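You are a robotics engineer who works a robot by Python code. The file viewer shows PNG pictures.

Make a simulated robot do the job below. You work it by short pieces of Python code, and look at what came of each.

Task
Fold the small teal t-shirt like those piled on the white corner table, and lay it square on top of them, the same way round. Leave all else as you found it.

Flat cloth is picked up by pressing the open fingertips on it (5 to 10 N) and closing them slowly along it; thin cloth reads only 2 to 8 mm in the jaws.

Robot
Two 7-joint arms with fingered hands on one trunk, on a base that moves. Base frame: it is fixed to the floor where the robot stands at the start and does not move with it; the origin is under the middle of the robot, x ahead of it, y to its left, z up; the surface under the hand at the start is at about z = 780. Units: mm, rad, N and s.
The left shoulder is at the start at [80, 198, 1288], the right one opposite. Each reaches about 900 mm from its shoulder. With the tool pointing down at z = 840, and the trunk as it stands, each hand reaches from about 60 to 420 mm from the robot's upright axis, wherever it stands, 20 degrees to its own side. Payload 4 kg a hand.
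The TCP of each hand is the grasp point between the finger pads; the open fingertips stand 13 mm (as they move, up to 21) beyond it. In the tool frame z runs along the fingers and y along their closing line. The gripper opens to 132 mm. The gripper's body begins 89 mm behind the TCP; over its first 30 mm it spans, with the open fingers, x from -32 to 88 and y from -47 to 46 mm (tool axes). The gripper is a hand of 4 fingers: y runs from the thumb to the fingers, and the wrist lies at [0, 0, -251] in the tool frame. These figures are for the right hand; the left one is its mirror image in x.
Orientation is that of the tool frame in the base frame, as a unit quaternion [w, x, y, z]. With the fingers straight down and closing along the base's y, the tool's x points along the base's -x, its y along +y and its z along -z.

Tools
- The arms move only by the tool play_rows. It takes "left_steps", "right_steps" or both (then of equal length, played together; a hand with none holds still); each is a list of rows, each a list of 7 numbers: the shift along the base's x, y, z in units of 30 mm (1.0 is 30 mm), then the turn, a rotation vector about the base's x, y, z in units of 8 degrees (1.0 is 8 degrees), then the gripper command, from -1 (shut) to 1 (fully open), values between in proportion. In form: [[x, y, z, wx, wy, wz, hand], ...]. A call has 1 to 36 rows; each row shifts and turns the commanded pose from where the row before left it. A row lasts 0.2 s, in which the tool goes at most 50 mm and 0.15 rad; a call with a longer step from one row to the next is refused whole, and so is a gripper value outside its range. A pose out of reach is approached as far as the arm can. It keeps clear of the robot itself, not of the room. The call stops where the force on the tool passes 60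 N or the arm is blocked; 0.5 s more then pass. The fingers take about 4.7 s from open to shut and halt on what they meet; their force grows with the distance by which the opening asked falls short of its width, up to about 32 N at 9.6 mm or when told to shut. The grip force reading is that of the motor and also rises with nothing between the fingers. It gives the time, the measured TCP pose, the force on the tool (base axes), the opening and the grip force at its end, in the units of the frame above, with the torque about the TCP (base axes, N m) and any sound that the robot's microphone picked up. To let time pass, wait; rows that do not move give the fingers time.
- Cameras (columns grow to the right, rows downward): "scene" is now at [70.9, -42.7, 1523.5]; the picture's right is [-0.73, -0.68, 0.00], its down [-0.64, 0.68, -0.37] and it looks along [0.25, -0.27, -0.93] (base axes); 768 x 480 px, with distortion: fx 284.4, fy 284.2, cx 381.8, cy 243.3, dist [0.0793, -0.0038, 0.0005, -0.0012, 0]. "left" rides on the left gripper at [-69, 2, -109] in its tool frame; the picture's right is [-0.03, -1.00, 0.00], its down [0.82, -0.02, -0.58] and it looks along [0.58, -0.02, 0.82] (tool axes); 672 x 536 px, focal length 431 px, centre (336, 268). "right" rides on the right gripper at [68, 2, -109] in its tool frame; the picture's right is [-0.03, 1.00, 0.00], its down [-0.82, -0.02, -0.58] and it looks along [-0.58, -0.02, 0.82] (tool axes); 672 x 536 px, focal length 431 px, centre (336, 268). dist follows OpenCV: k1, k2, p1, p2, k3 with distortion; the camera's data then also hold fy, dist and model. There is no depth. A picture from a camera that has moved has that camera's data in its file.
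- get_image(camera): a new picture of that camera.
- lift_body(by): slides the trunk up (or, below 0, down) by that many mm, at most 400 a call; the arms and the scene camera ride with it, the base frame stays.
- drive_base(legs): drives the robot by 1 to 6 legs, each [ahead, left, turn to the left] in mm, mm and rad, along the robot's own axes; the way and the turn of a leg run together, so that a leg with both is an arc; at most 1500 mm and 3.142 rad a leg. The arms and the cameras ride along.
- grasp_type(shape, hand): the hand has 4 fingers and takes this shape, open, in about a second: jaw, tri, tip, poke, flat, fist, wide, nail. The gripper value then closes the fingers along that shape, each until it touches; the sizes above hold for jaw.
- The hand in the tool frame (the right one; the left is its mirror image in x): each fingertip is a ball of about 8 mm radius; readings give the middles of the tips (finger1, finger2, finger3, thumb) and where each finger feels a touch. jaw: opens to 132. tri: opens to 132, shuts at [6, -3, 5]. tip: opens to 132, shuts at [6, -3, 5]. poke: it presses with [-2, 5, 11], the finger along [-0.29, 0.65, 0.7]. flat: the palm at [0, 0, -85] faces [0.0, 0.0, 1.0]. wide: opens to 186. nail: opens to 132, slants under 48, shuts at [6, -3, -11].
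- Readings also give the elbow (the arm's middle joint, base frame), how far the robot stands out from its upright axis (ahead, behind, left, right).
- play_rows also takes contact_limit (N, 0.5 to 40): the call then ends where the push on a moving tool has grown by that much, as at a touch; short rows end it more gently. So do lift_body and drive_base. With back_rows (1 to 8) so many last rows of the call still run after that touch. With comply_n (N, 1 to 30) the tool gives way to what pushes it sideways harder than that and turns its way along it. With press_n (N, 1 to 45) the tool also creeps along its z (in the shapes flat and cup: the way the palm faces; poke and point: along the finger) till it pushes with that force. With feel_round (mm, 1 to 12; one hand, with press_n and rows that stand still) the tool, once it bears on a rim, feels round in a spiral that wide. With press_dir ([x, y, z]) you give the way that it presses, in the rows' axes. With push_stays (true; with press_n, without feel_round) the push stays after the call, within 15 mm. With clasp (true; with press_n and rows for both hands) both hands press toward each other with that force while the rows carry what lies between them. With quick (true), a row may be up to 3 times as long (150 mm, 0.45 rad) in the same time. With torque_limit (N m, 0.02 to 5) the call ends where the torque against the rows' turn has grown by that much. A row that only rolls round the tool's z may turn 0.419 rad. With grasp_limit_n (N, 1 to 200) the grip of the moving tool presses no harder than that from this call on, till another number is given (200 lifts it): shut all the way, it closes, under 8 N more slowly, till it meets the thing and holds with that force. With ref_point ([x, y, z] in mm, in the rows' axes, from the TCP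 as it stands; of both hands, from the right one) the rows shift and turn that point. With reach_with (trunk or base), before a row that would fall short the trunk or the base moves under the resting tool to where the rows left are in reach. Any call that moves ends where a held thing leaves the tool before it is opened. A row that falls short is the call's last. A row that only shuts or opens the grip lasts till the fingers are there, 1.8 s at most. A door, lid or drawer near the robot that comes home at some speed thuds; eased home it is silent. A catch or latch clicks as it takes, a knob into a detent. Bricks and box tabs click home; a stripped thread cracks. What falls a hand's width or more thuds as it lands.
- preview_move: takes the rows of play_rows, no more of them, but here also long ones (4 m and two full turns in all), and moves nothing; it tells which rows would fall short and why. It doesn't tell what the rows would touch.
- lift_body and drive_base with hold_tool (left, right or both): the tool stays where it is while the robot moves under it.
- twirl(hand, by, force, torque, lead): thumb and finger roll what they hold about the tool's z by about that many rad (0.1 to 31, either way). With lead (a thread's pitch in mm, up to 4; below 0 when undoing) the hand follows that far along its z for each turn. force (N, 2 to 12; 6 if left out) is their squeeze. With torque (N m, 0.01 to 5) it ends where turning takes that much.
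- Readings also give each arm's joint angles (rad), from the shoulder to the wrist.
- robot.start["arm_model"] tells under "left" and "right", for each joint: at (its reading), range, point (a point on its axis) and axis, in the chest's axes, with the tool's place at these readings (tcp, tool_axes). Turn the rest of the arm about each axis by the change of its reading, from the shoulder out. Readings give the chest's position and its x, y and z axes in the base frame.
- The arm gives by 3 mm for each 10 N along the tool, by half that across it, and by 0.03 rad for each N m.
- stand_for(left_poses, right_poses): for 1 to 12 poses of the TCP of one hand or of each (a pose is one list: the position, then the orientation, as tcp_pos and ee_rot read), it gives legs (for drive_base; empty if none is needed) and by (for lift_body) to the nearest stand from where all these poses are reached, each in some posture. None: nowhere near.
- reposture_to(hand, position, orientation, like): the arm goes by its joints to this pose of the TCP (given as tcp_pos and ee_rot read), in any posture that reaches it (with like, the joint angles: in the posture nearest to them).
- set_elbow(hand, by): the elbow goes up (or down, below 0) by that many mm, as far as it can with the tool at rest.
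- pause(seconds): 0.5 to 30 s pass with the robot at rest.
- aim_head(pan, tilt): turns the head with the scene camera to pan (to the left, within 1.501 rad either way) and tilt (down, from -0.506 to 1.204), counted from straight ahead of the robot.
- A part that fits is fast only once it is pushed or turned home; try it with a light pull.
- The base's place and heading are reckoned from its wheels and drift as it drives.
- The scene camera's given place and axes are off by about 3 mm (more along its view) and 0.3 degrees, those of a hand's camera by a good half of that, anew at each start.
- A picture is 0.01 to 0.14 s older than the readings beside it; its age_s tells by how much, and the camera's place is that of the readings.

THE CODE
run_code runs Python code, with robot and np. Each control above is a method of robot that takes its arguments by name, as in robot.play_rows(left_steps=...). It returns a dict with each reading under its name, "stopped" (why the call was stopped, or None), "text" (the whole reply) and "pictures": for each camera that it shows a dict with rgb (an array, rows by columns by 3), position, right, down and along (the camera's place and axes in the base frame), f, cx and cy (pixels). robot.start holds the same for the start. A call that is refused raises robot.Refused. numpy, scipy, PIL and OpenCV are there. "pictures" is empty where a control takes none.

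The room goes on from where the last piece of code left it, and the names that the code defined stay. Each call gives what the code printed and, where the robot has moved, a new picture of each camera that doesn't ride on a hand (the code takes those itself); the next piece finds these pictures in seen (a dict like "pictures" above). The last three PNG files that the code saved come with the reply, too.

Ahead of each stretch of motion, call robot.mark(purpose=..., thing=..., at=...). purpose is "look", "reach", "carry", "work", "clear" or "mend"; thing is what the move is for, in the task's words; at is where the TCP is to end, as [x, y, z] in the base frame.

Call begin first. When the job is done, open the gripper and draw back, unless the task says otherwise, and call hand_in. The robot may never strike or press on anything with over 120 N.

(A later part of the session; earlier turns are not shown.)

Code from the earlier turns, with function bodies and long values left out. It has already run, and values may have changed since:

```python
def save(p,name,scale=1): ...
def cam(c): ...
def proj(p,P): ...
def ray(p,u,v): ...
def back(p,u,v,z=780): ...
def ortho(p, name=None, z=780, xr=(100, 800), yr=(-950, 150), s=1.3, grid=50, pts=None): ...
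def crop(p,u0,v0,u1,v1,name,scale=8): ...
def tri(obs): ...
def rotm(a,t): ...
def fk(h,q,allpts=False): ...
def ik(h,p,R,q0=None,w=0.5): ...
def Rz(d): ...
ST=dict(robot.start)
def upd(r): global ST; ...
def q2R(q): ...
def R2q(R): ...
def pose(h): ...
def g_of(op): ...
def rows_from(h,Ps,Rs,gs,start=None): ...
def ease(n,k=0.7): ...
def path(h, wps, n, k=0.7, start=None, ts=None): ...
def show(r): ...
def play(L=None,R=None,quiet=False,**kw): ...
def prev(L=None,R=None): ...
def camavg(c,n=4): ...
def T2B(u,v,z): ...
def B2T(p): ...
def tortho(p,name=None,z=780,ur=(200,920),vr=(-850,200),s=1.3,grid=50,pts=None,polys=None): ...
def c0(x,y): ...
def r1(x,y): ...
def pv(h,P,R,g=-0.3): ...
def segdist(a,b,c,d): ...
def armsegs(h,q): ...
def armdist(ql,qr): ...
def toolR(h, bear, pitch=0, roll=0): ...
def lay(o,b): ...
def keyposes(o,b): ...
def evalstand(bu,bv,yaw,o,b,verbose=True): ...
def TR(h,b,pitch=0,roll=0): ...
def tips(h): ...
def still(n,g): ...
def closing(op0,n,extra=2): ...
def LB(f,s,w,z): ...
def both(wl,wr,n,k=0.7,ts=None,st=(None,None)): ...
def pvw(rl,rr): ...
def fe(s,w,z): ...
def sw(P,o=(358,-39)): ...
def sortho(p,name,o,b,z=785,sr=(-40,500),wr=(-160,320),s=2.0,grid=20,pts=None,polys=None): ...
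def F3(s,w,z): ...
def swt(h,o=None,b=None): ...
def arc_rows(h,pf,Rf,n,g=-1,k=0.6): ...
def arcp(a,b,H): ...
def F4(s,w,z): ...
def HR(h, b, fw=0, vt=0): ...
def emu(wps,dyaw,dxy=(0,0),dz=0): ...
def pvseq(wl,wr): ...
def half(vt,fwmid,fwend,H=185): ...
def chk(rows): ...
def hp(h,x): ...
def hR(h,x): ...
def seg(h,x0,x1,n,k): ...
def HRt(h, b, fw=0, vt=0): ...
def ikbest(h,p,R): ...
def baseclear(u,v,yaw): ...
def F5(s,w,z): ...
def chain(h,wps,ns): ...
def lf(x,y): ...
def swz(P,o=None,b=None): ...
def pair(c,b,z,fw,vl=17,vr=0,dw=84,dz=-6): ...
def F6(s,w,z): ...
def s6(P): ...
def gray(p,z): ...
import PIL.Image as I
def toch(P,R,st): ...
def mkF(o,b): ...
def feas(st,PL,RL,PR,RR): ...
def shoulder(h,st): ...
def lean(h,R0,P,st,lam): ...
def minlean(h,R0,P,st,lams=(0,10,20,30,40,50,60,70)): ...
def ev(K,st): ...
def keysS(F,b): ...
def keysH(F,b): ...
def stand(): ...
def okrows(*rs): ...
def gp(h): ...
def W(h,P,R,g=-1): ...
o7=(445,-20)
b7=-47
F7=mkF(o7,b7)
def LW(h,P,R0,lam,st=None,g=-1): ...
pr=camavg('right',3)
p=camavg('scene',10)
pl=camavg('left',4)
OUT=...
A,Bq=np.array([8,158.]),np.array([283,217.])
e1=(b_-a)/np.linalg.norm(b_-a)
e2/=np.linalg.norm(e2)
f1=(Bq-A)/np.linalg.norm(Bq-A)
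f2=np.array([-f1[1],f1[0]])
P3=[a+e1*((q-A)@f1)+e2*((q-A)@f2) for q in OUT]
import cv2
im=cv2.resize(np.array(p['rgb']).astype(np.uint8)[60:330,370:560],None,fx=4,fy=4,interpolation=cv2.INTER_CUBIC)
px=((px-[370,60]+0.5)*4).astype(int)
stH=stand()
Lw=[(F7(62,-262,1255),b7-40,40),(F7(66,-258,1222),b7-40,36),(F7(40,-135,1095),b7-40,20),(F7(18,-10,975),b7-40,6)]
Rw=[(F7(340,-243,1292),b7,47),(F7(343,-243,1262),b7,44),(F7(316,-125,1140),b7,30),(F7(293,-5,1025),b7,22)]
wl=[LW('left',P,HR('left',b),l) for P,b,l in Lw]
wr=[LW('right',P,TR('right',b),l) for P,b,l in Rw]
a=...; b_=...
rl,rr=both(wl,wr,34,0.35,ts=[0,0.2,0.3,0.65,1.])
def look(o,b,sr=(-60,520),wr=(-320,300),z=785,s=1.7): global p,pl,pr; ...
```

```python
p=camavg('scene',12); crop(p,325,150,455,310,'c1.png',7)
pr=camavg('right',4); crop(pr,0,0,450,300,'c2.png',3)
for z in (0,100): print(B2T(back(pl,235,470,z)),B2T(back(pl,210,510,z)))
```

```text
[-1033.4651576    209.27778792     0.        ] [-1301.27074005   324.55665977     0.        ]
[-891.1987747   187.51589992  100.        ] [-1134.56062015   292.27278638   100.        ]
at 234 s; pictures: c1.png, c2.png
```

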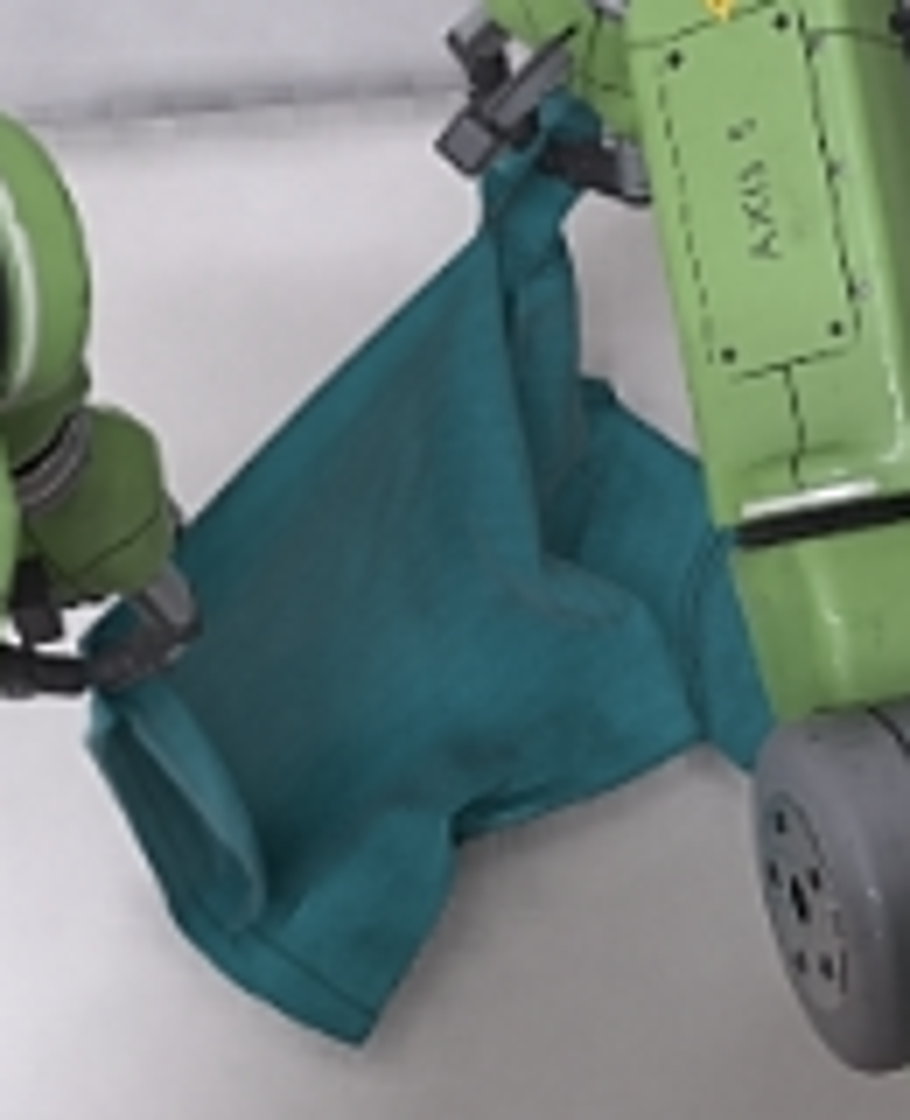

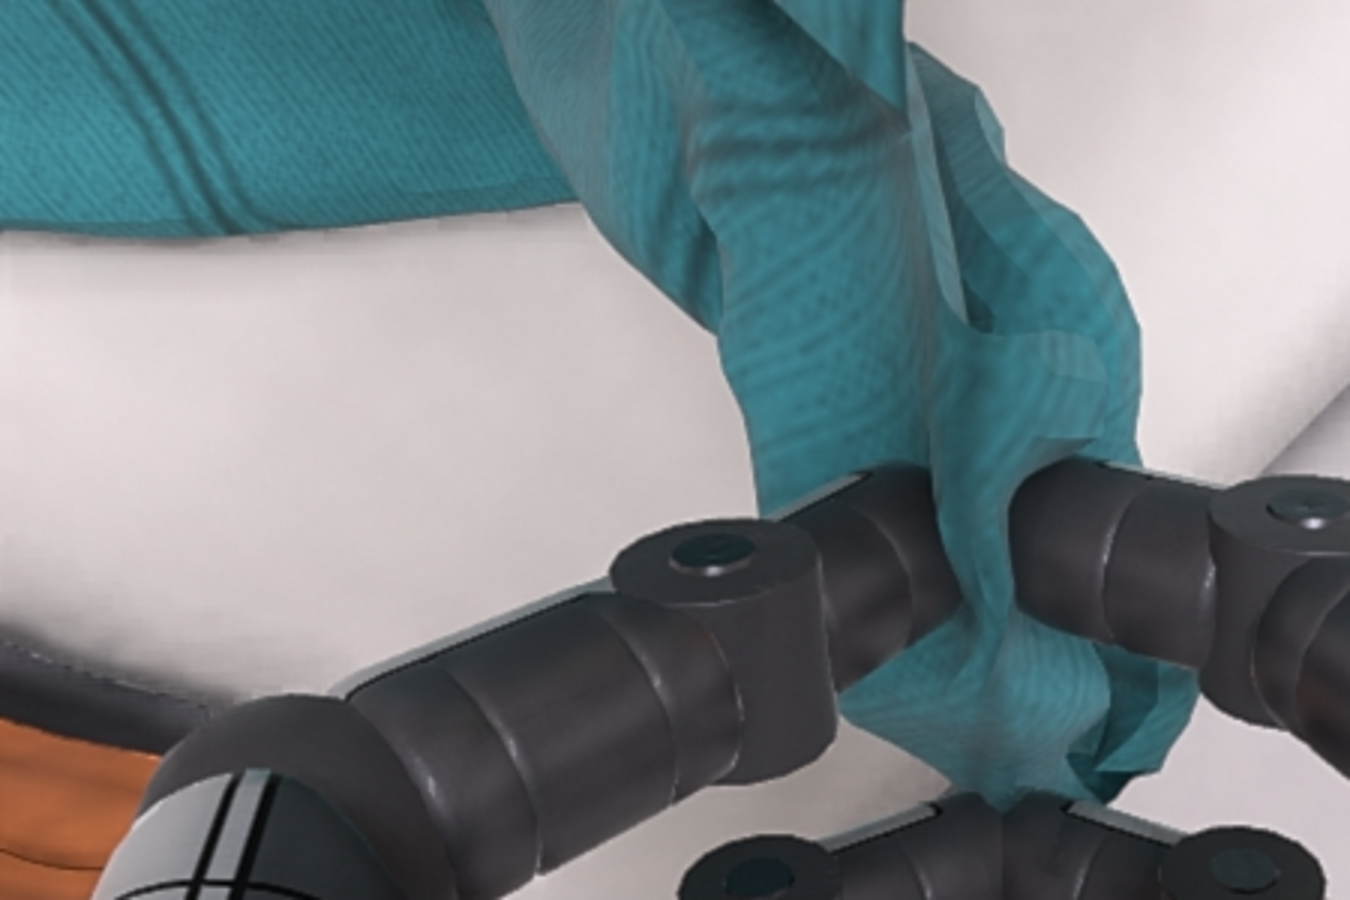

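```python
stH=stand()
Lw=[(F7(-12,45,915),b7-35,2),(F7(-42,92,858),b7-30,0)]
Rw=[(F7(262,68,965),b7+4,22),(F7(228,135,905),b7+8,24)]
wl=[LW('left',P,HR('left',b),l) for P,b,l in Lw]; wr=[LW('right',P,TR('right',b),l) for P,b,l in Rw]
for a,b_ in zip(wl,wr):
    e,qs,d=feas(stH,a[0],a[1],b_[0],b_[1]); print(np.round(e,1),round(d),np.round(qs[0],2),np.round(qs[1],2))
rl,rr=both(wl,wr,13,0.5,ts=[0,0.5,1.])
if okrows(rl,rr) and pvw(rl,rr):
    robot.mark(purpose='mend',thing='small teal t-shirt',at=[float(x) for x in wr[-1][0]])
    r=play(rl,rr)
    look(o7,b7,sr=(-120,460),wr=(-280,340))
```

```text
[0. 0.] 243 [-0.16 -0.22  0.93  1.05  2.4   2.15 -2.02] [-0.2   0.47  0.31  1.02  2.64  1.7   2.01]
[0. 0.] 244 [-0.02 -0.08  0.72  0.97  2.49  1.98 -1.98] [-0.3   0.73  0.09  0.67  2.8   1.26  2.2 ]
every row is in reach
stopped: None clock 239.7
left [503.5 -56.4 861.1] [0.    0.022 1.    0.004] F [3.8, -2.5, 5.3] open 0.0 gf 32.2 q [-0.017, -0.124, 0.794, 0.939, 2.492, 1.962, -1.972]
right [ 657.8 -289.9  912.1] [0.179 0.445 0.871 0.105] F [-1.2, -2.6, -0.5] open 11.9 gf 31.7 q [-0.314, 0.763, -0.03, 0.798, 2.779, 1.307, 2.197]
at 241 s; pictures: scene, hands.png, so.png
```

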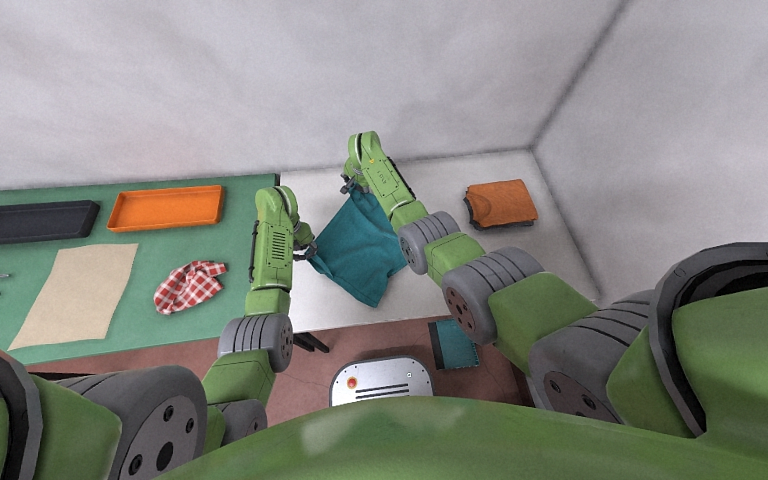

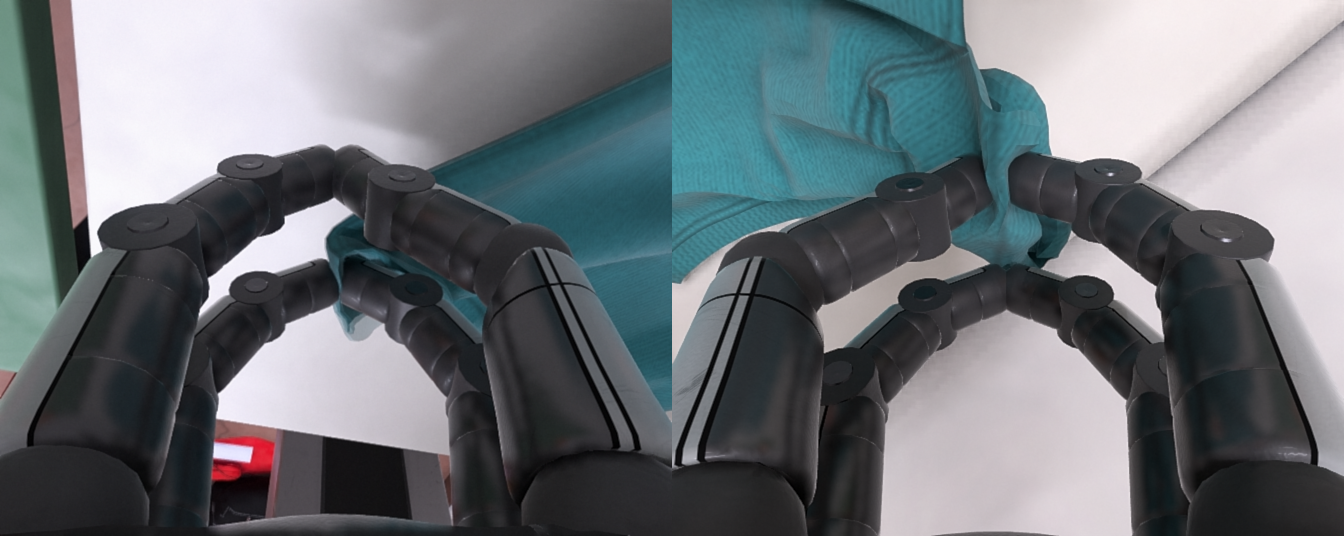

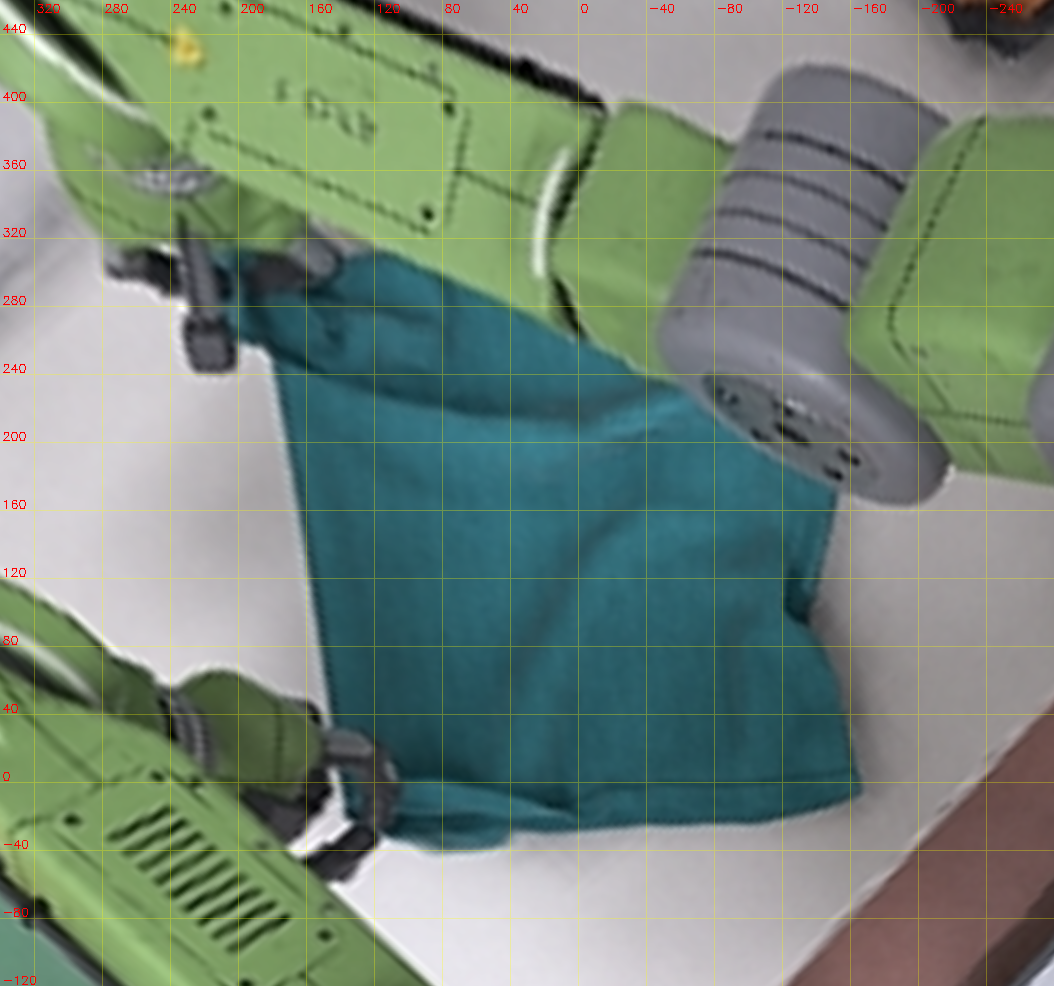

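```python
pr=camavg('right',6); crop(pr,0,0,450,340,'c2.png',3)
sortho(pr,'o1.png',o7,b7,z=795,sr=(180,440),wr=(-100,220),s=3.2)
print(swz(pr['position'],o7,b7))
```

```text
[160.  91. 998.]
at 244 s; pictures: c2.png, o1.png
```

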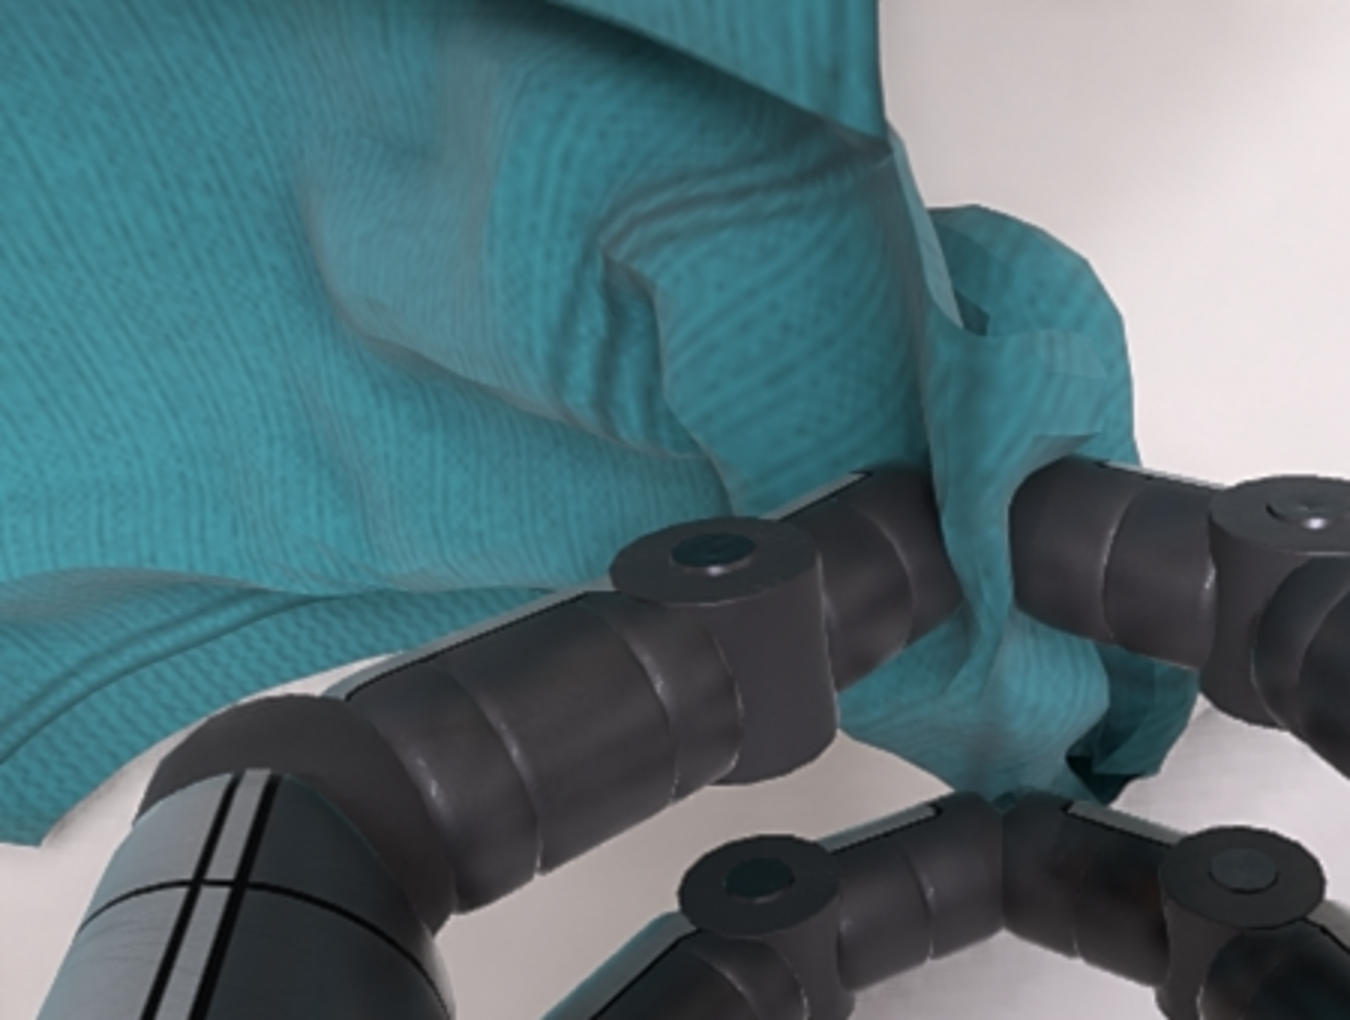

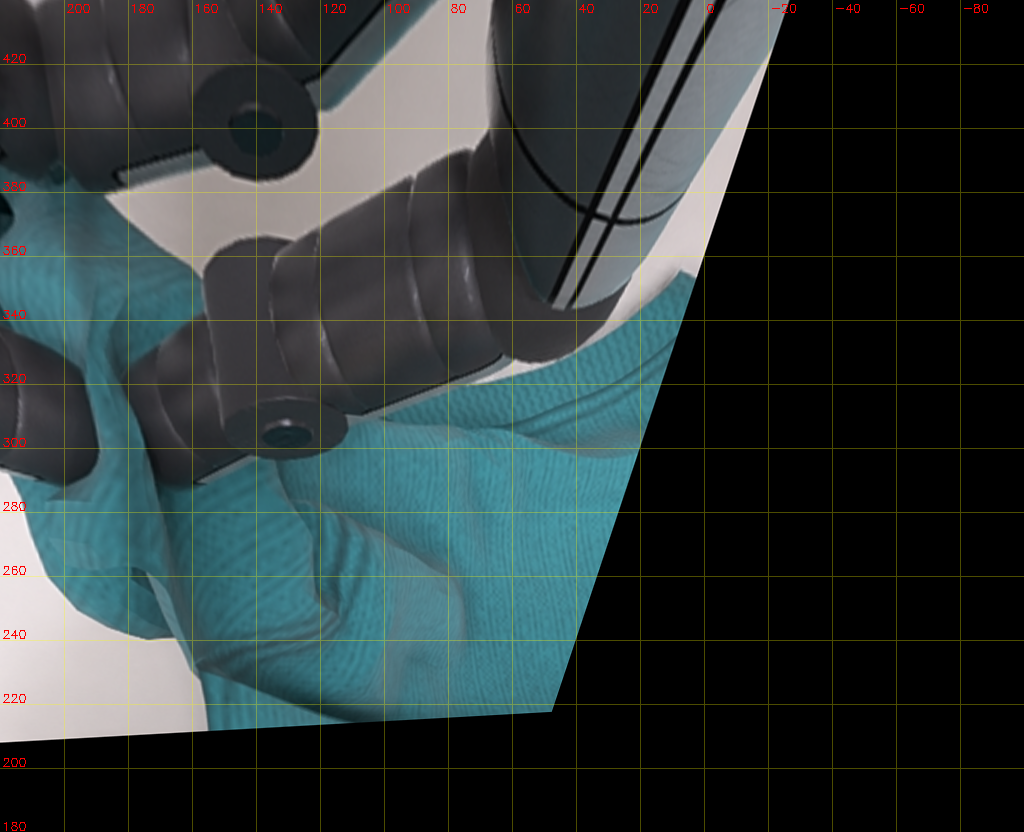

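```python
stH=stand()
Lw=[(F7(-33,62,843),b7-52,0),(F7(-22,35,810),b7-75,0)]
Rw=[(F7(246,60,888),b7,16),(F7(258,-8,818),b7-10,8)]
wl=[LW('left',P,HR('left',b),l) for P,b,l in Lw]; wr=[LW('right',P,TR('right',b),l) for P,b,l in Rw]
for a,b_ in zip(wl,wr):
    e,qs,d=feas(stH,a[0],a[1],b_[0],b_[1]); print(np.round(e,1),round(d),np.round(qs[0],2),np.round(qs[1],2))
rl,rr=both(wl,wr,13,0.6,ts=[0,0.45,1.])
if okrows(rl,rr) and pvw(rl,rr):
    robot.mark(purpose='work',thing='small teal t-shirt',at=[float(x) for x in wr[-1][0]])
    r=play(rl,rr)
    look(o7,b7,sr=(-120,460),wr=(-300,240),z=790,s=1.9)
```

```text
[0. 0.] 256 [-0.11 -0.12  0.73  0.98  2.51  1.93 -2.25] [-0.22  0.56  0.18  0.82  2.7   1.53  2.17]
[0. 0.] 261 [-0.19 -0.11  0.66  0.95  2.57  1.81 -2.51] [-0.14  0.57  0.1   0.71  2.72  1.48  2.28]
every row is in reach
stopped: None clock 247.8
left [ 456.7 -115.   814.7] [-0.001  0.402  0.916 -0.002] F [-1.3, -4.7, 0.0] open 0.0 gf 32.2 q [-0.185, -0.169, 0.756, 0.901, 2.585, 1.792, -2.505]
right [ 541.9 -386.5  823. ] [0.06  0.591 0.804 0.037] F [0.9, 1.2, 1.8] open 11.6 gf 32.4 q [-0.147, 0.6, -0.024, 0.846, 2.704, 1.52, 2.272]
at 249 s; pictures: scene, hands.png, so.png
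```

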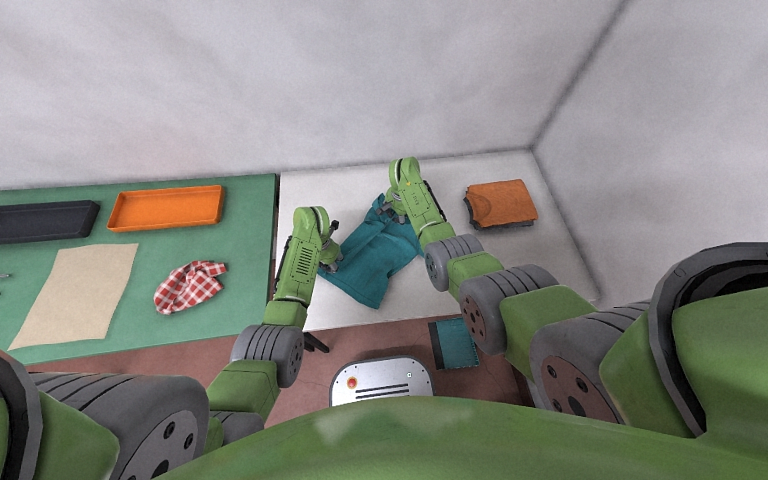

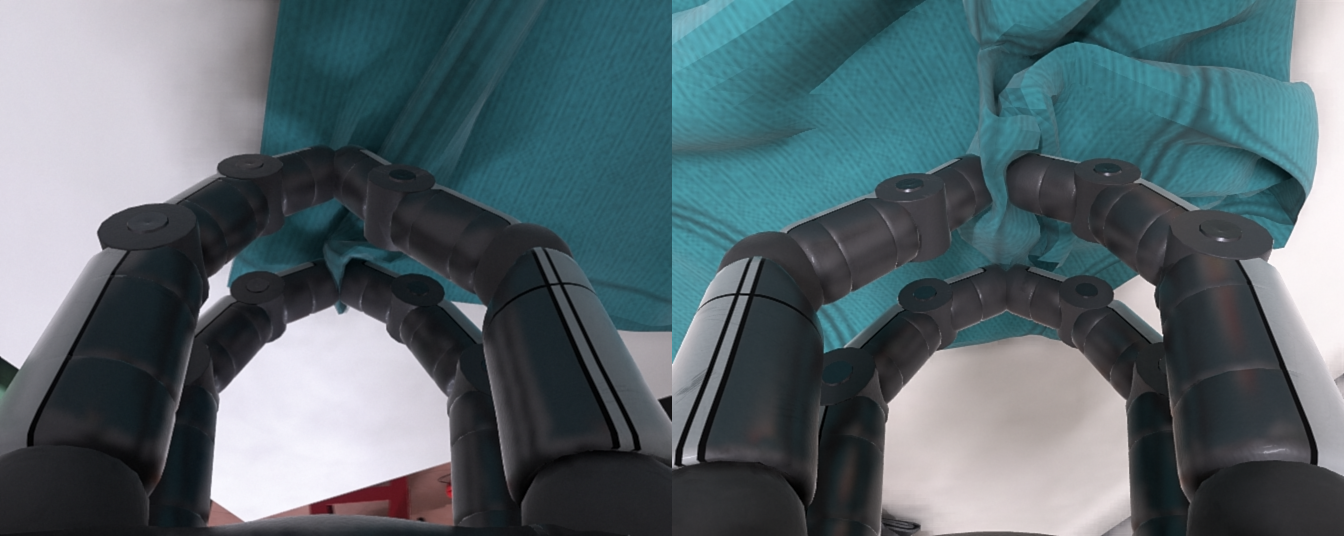

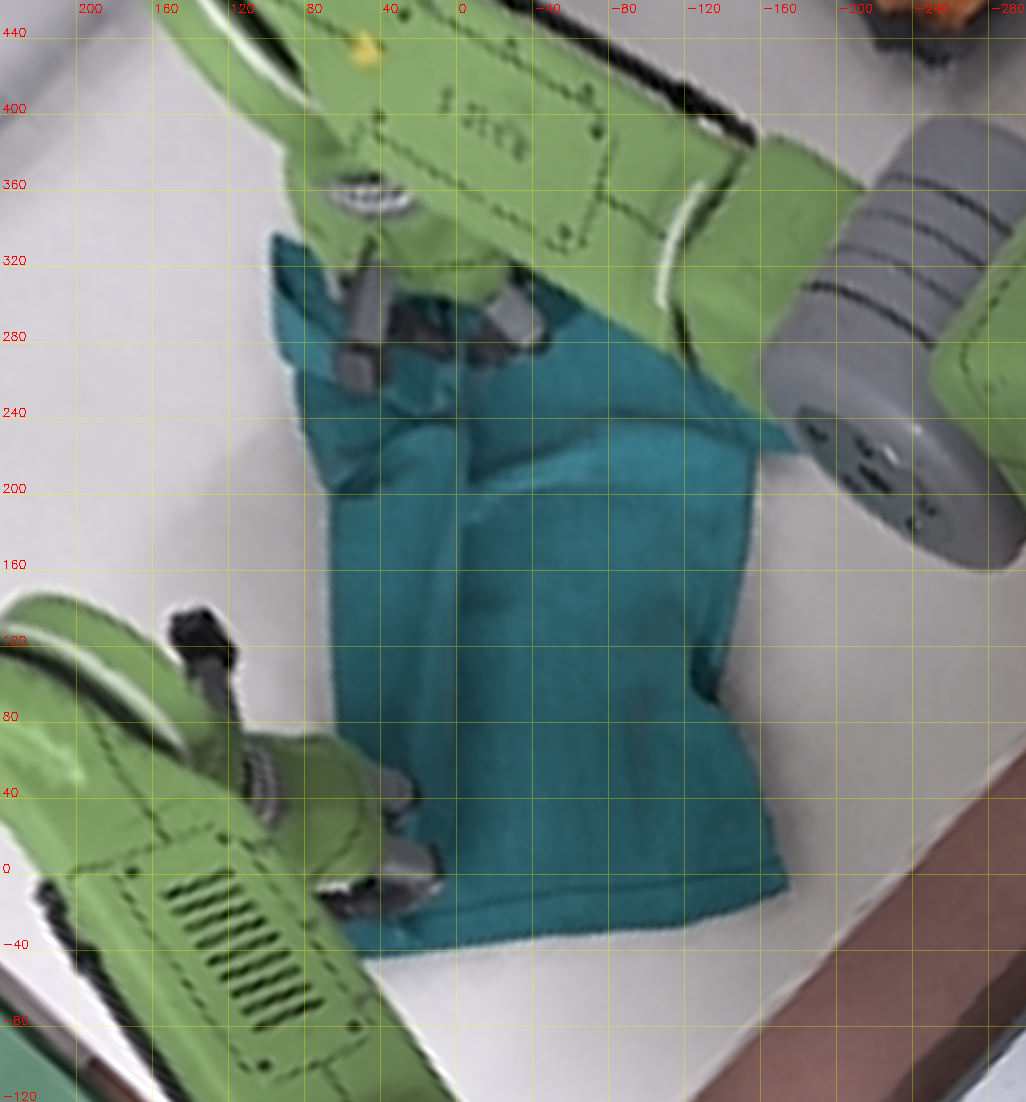

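```python
p0,R0_=pose('right')
w1=W('right',F7(256,-22,818),R0_,g_of(45))
w2=(F7(285,-15,875),TR('right',b7+15,6),g_of(60))
w3=(F7(325,45,915),HR('right',b7,4,3),g_of(70))
rr=path('right',[w1,w2,w3],22,0.3,ts=[0,0.25,0.5,1.])
print(chk(rr))
if okrows(rr) and pvw(still(22,-1),rr):
    robot.mark(purpose='mend',thing='small teal t-shirt',at=[float(x) for x in w3[0]])
    r=play(R=rr)
    pr=camavg('right',5); save(pr,'r.png',2)
    sortho(pr,'o1.png',o7,b7,z=795,sr=(180,440),wr=(-60,180),s=3.6)
    p=camavg('scene',8); sortho(p,'so.png',o7,b7,z=790,sr=(-120,460),wr=(-300,240),s=1.8,grid=40)
```

```text
(np.float64(15.0), np.float64(0.139))
right hand would fall short: row 22 (row 22: the arm is stretched; short by 5.0 mm and 0.052 rad; the last pose is in reach with the trunk moved by -50.0 mm; with reach_with the robot looks for a place from which the rows are in reach)
at 252 s; pictures: scene
```

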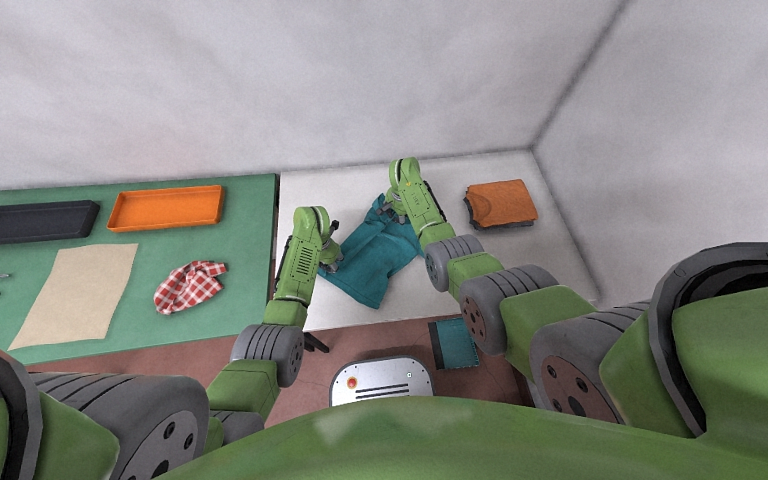

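```python
robot.mark(purpose='mend',thing='small teal t-shirt',at=[float(x) for x in w3[0]])
r=upd(robot.lift_body(by=-150,hold_tool='both')); show(r); stH=stand(); print(stH)
p0,R0_=pose('right')
w1=W('right',F7(256,-22,818),R0_,g_of(45))
rr=path('right',[w1,w2,w3],22,0.3,ts=[0,0.25,0.5,1.])
print(chk(rr))
if not r['stopped'] and okrows(rr) and pvw(still(22,-1),rr):
    r=play(R=rr)
    pr=camavg('right',5); save(pr,'r.png',2)
    sortho(pr,'o1.png',o7,b7,z=795,sr=(180,440),wr=(-60,180),s=3.6)
    p=camavg('scene',8); sortho(p,'so.png',o7,b7,z=790,sr=(-120,460),wr=(-300,240),s=1.8,grid=40)
```

```text
stopped: None clock 255.4
left [ 456.8 -114.7  815. ] [-0.001  0.4    0.916 -0.002] F [-0.6, -0.2, 0.6] open 0.0 gf 32.5 q [-0.185, -0.332, 1.143, 1.025, 2.29, 2.321, -2.798]
right [ 541.4 -386.   823.4] [0.06  0.59  0.804 0.037] F [-0.7, -0.5, -0.9] open 11.6 gf 31.7 q [-0.147, 0.534, 0.079, 1.285, 2.379, 2.187, 1.951]
(-0.06901088752214482, -113.4387730782443, 0.2885057675724312, 1270.6)
(np.float64(15.0), np.float64(0.139))
every row is in reach
stopped: None clock 260.2
left [ 456.9 -114.7  814.9] [-0.001  0.4    0.916 -0.002] F [-0.6, 0.1, 0.6] open 0.0 gf 31.8 q [-0.185, -0.335, 1.145, 1.028, 2.292, 2.321, -2.798]
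right [ 615.1 -403.4  914.7] [ 0.033 -0.241  0.97  -0.027] F [-0.5, 0.2, -0.3] open 69.0 gf 0.1 q [-0.147, 0.915, 0.162, 0.764, 2.344, 2.19, 0.187]
at 260 s; pictures: scene, r.png, o1.png, so.png
```

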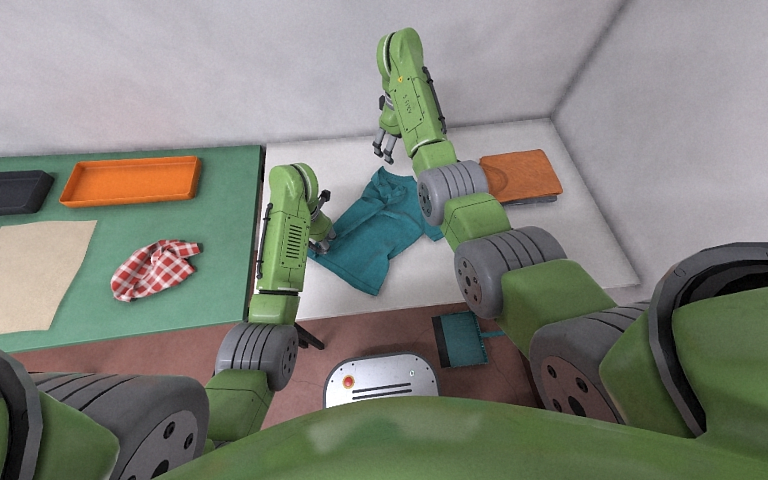

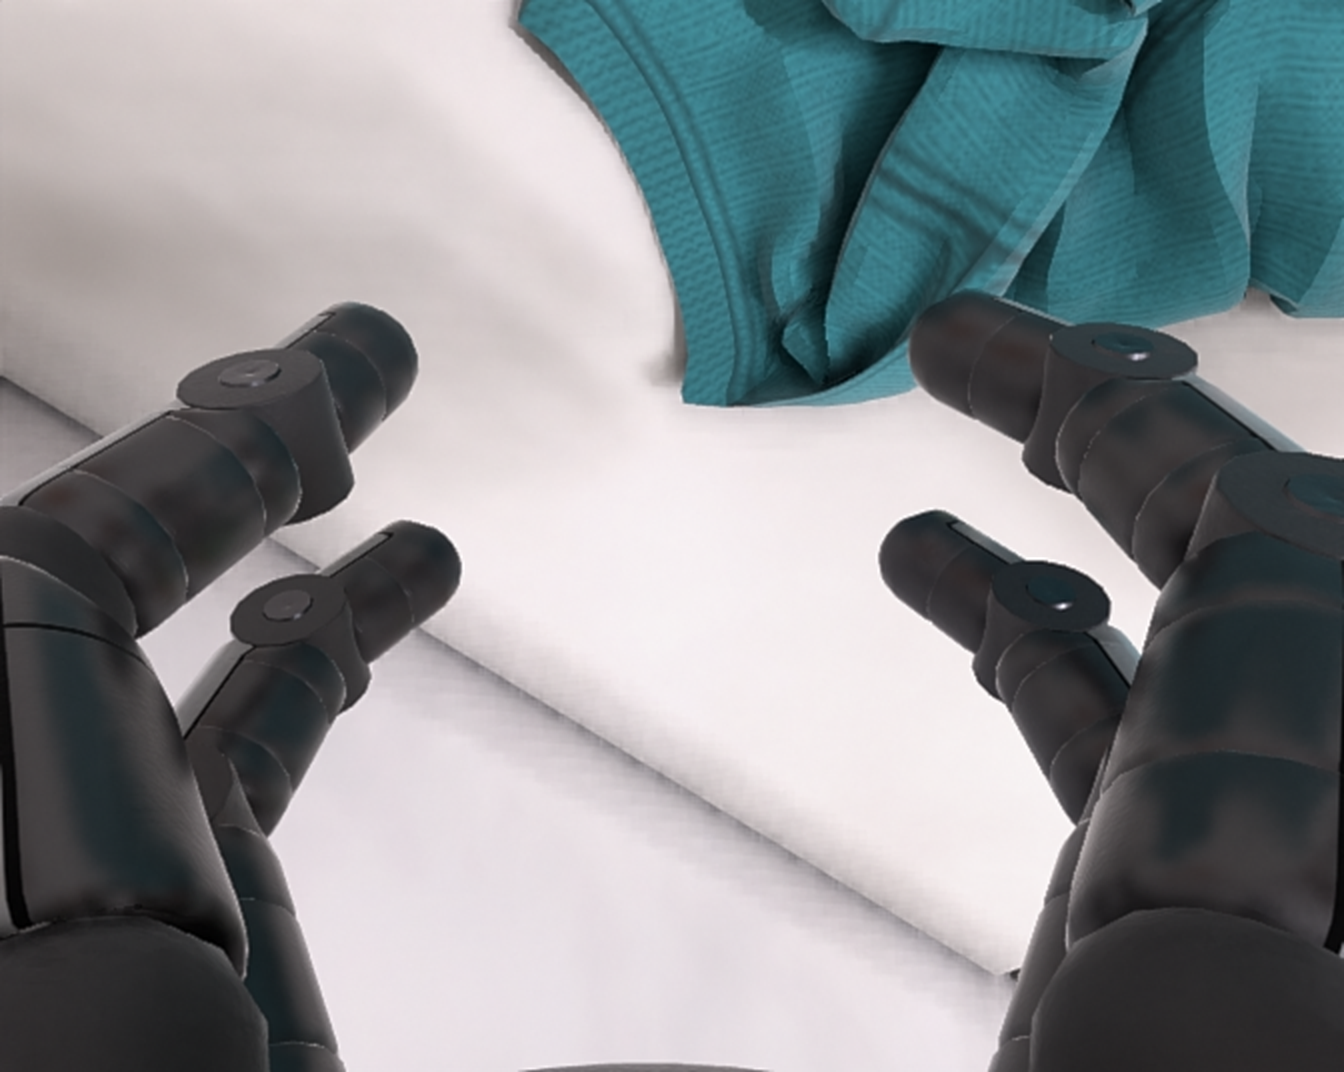

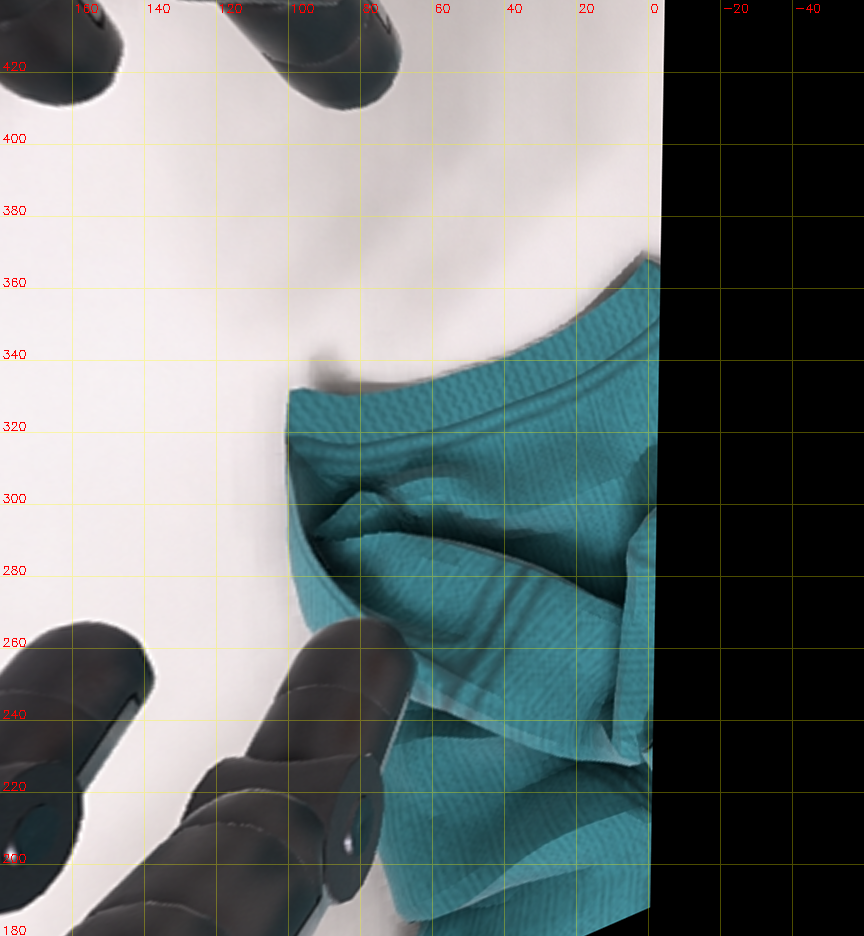

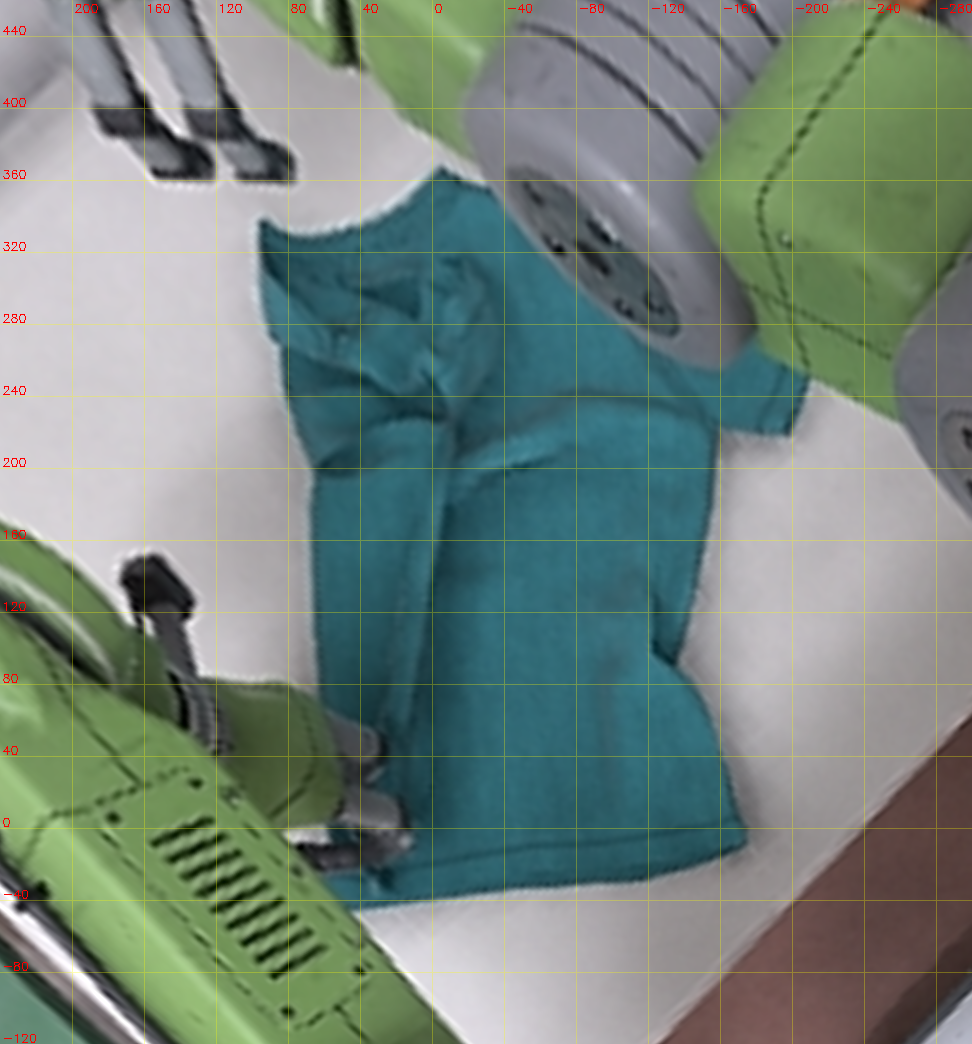

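```python
Rt=HR('right',b7+8,2,6)
PP=F7(323,72,804)
print(ikbest('right',*toch(F7(323,72,794),Rt,stH)))
rr=path('right',[(F7(324,68,840),Rt,g_of(42)),(PP,Rt,g_of(38))],9)
ok=pvw(still(12,-1),rr+[[0,0,-0.12,0,0,0,g_of(38)]]*3)
if ok and okrows(rr):
    robot.mark(purpose='mend',thing='small teal t-shirt',at=[float(x) for x in PP])
    r=play(R=rr)
    if not r['stopped']: r=play(R=still(8,g_of(38)),press_n=8)
    print(swt('right',o7,b7))
    pr=camavg('right',3); save(pr,'r.png',2)
```

```text
(array([-0.13636903,  1.21482247, -0.21114942,  0.32900197,  2.78038602,
        1.43302308,  0.3954184 ]), np.float64(12.031394374428793))
right hand would fall short: row 7, 8, 10 (row 7: the arm is stretched; short by 5.0 mm and 0.0 rad; the last pose is in reach with the trunk moved by -50.0 mm; with reach_with the robot looks for a place from which the rows are in reach)
at 260 s; pictures: scene
```

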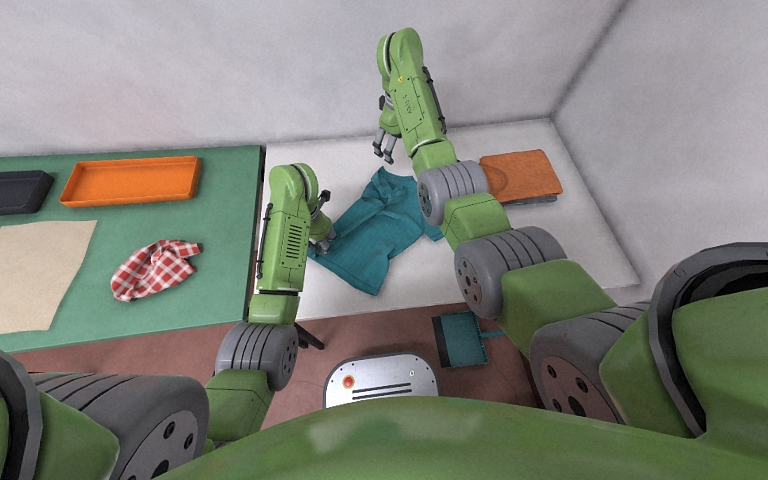

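```python
for fw,vt in [(4,10),(5,12),(6,14)]:
    Rt=HR('right',b7+8,fw,vt); e=ikbest('right',*toch(F7(322,78,793),Rt,stH))[1]; print(fw,vt,round(e,1))
    if e<1: break
PP=F7(321,77,806)
rr=path('right',[(F7(321,70,842),Rt,g_of(42)),(PP,Rt,g_of(38))],9)
ok=pvw(still(12,-1),rr+[[0,0,-0.12,0,0,0,g_of(38)]]*3)
if ok and okrows(rr):
    robot.mark(purpose='mend',thing='small teal t-shirt',at=[float(x) for x in PP])
    r=play(R=rr)
    if not r['stopped']: r=play(R=still(8,g_of(38)),press_n=8)
    print(swt('right',o7,b7))
    pr=camavg('right',3); save(pr,'r.png',2)
```

```text
4 10 2.5
5 12 0.0
every row is in reach
stopped: None clock 262.5
left [ 456.8 -114.7  814.9] [-0.001  0.4    0.916 -0.002] F [-0.9, -0.2, -0.1] open 0.0 gf 32.1 q [-0.185, -0.339, 1.164, 1.025, 2.278, 2.34, -2.812]
right [ 641.8 -385.5  806.3] [ 0.11  -0.31   0.944 -0.009] F [0.7, 0.9, 0.1] open 38.4 gf 0.1 q [-0.14, 0.948, -0.056, 0.679, 2.735, 1.627, 0.316]
stopped: None clock 264.3
left [ 456.4 -114.5  815.1] [ 0.     0.4    0.916 -0.002] F [-0.9, -0.1, 0.2] open 0.0 gf 31.5 q [-0.185, -0.337, 1.162, 1.021, 2.278, 2.34, -2.812]
right [ 644.1 -385.3  801.4] [ 0.109 -0.31   0.945 -0.008] F [-2.7, -0.4, 7.8] open 38.1 gf 0.2 q [-0.138, 1.0, -0.091, 0.609, 2.761, 1.564, 0.337]
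[[299.6  59.6 791.4]
 [293.6  94.3 797.9]
 [346.7 101.3 802.4]
 [352.1  66.  794.3]]
at 264 s; pictures: scene, r.png
```

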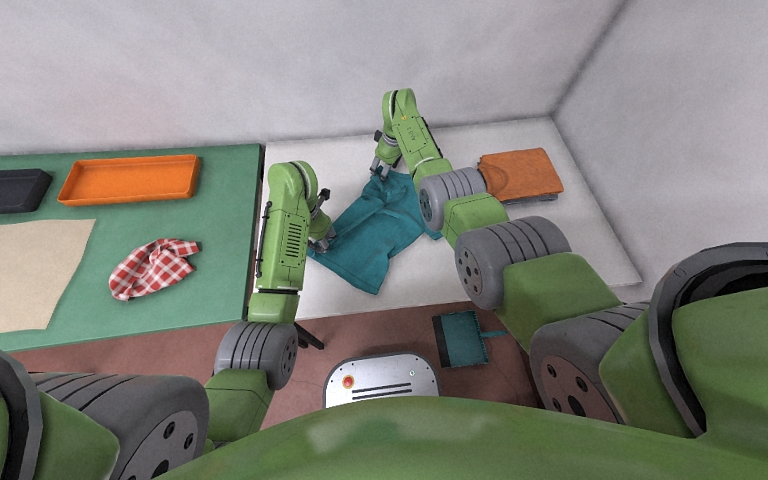

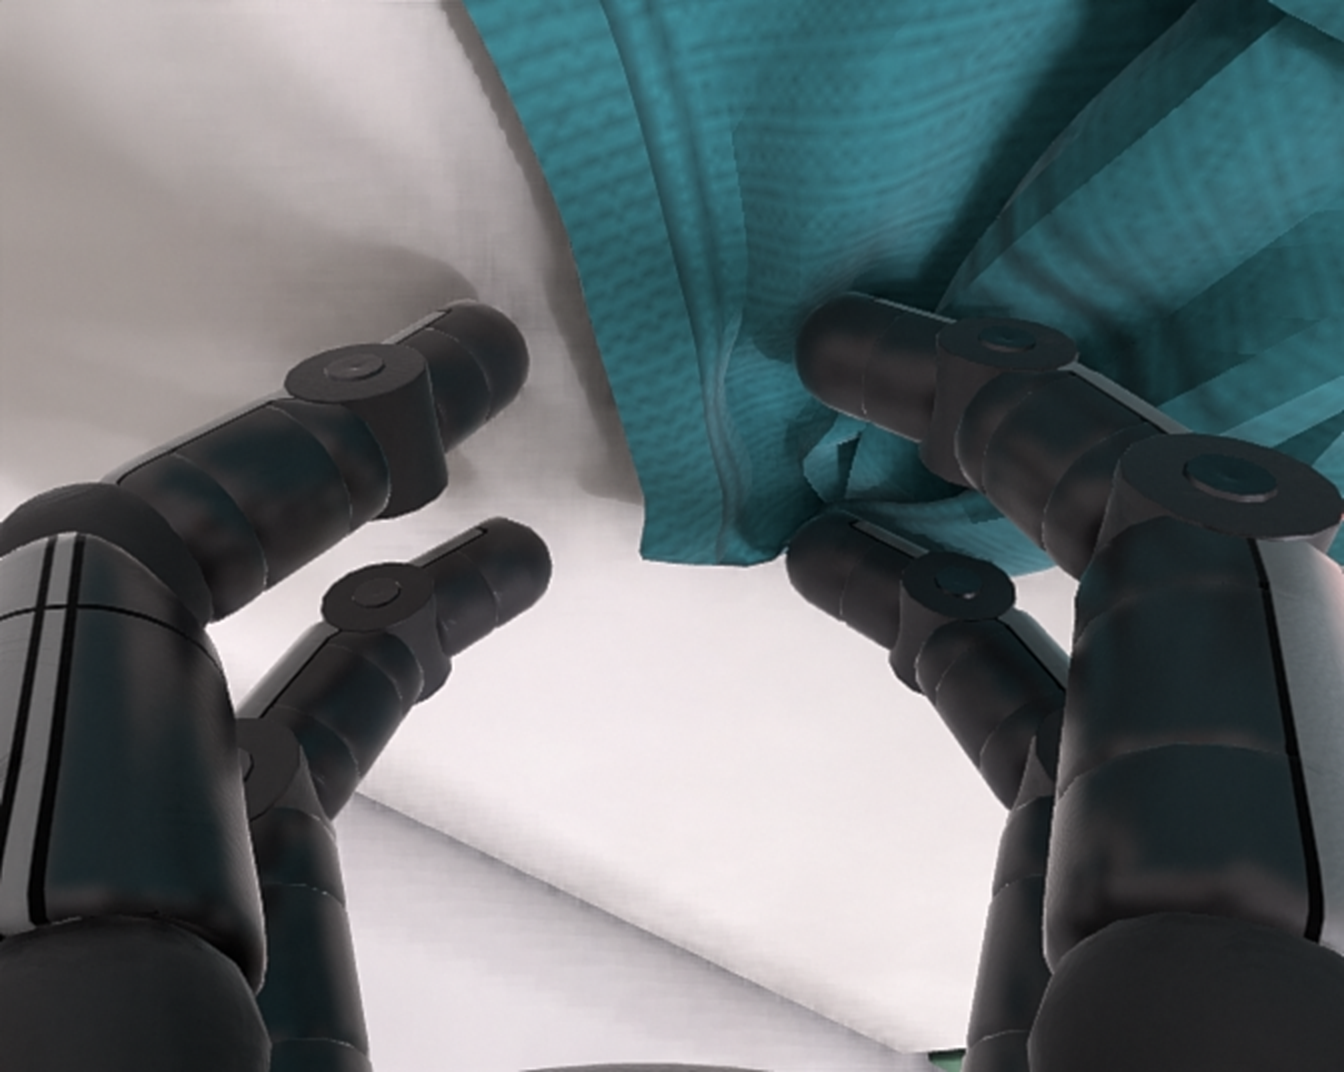

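```python
r=play(R=closing(38,7),press_n=7)
print(swz(gp('right'),o7,b7),ST['right_opening'],swt('right',o7,b7))
pr=camavg('right',3); save(pr,'r1.png',1)
if not r['stopped']:
    stH=stand()
    wr=[LW('right',F7(352,42,806),HR('right',b7),15),LW('right',F7(385,12,806),HR('right',b7-8),16)]
    rr=path('right',wr,12,0.7)
    if okrows(rr) and pvw(still(12,-1),rr):
        robot.mark(purpose='mend',thing='small teal t-shirt',at=[float(x) for x in wr[-1][0]])
        r=play(R=rr)
        look(o7,b7,sr=(-120,460),wr=(-320,200),z=790,s=1.9)
```

```text
stopped: None clock 268.1
left [ 456.7 -114.7  814.9] [ 0.     0.4    0.916 -0.002] F [-0.7, 0.0, 0.5] open 0.0 gf 32.0 q [-0.185, -0.335, 1.161, 1.021, 2.278, 2.34, -2.812]
right [ 646.2 -385.9  795.1] [ 0.111 -0.31   0.944 -0.012] F [-0.6, -3.5, 7.1] open 12.6 gf 31.8 q [-0.141, 1.025, -0.11, 0.572, 2.775, 1.513, 0.358]
[327.  64. 788.] 12.6 [[320.7  62.8 790. ]
 [315.7  97.5 797.5]
 [326.4  98.1 799.4]
 [336.3  64.2 790. ]]
every row is in reach
stopped: None clock 270.8
left [ 457.1 -114.8  814.7] [-0.001  0.4    0.916 -0.002] F [-0.3, 0.4, 1.2] open 0.0 gf 32.1 q [-0.185, -0.337, 1.162, 1.023, 2.278, 2.34, -2.812]
right [ 627.6 -464.6  809.8] [ 0.127 -0.17   0.976 -0.055] F [0.6, 1.4, -0.7] open 6.8 gf 14.1 q [-0.047, 0.812, 0.01, 0.84, 2.639, 1.655, 0.508]
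at 271 s; pictures: scene, r1.png, hands.png, so.png
```

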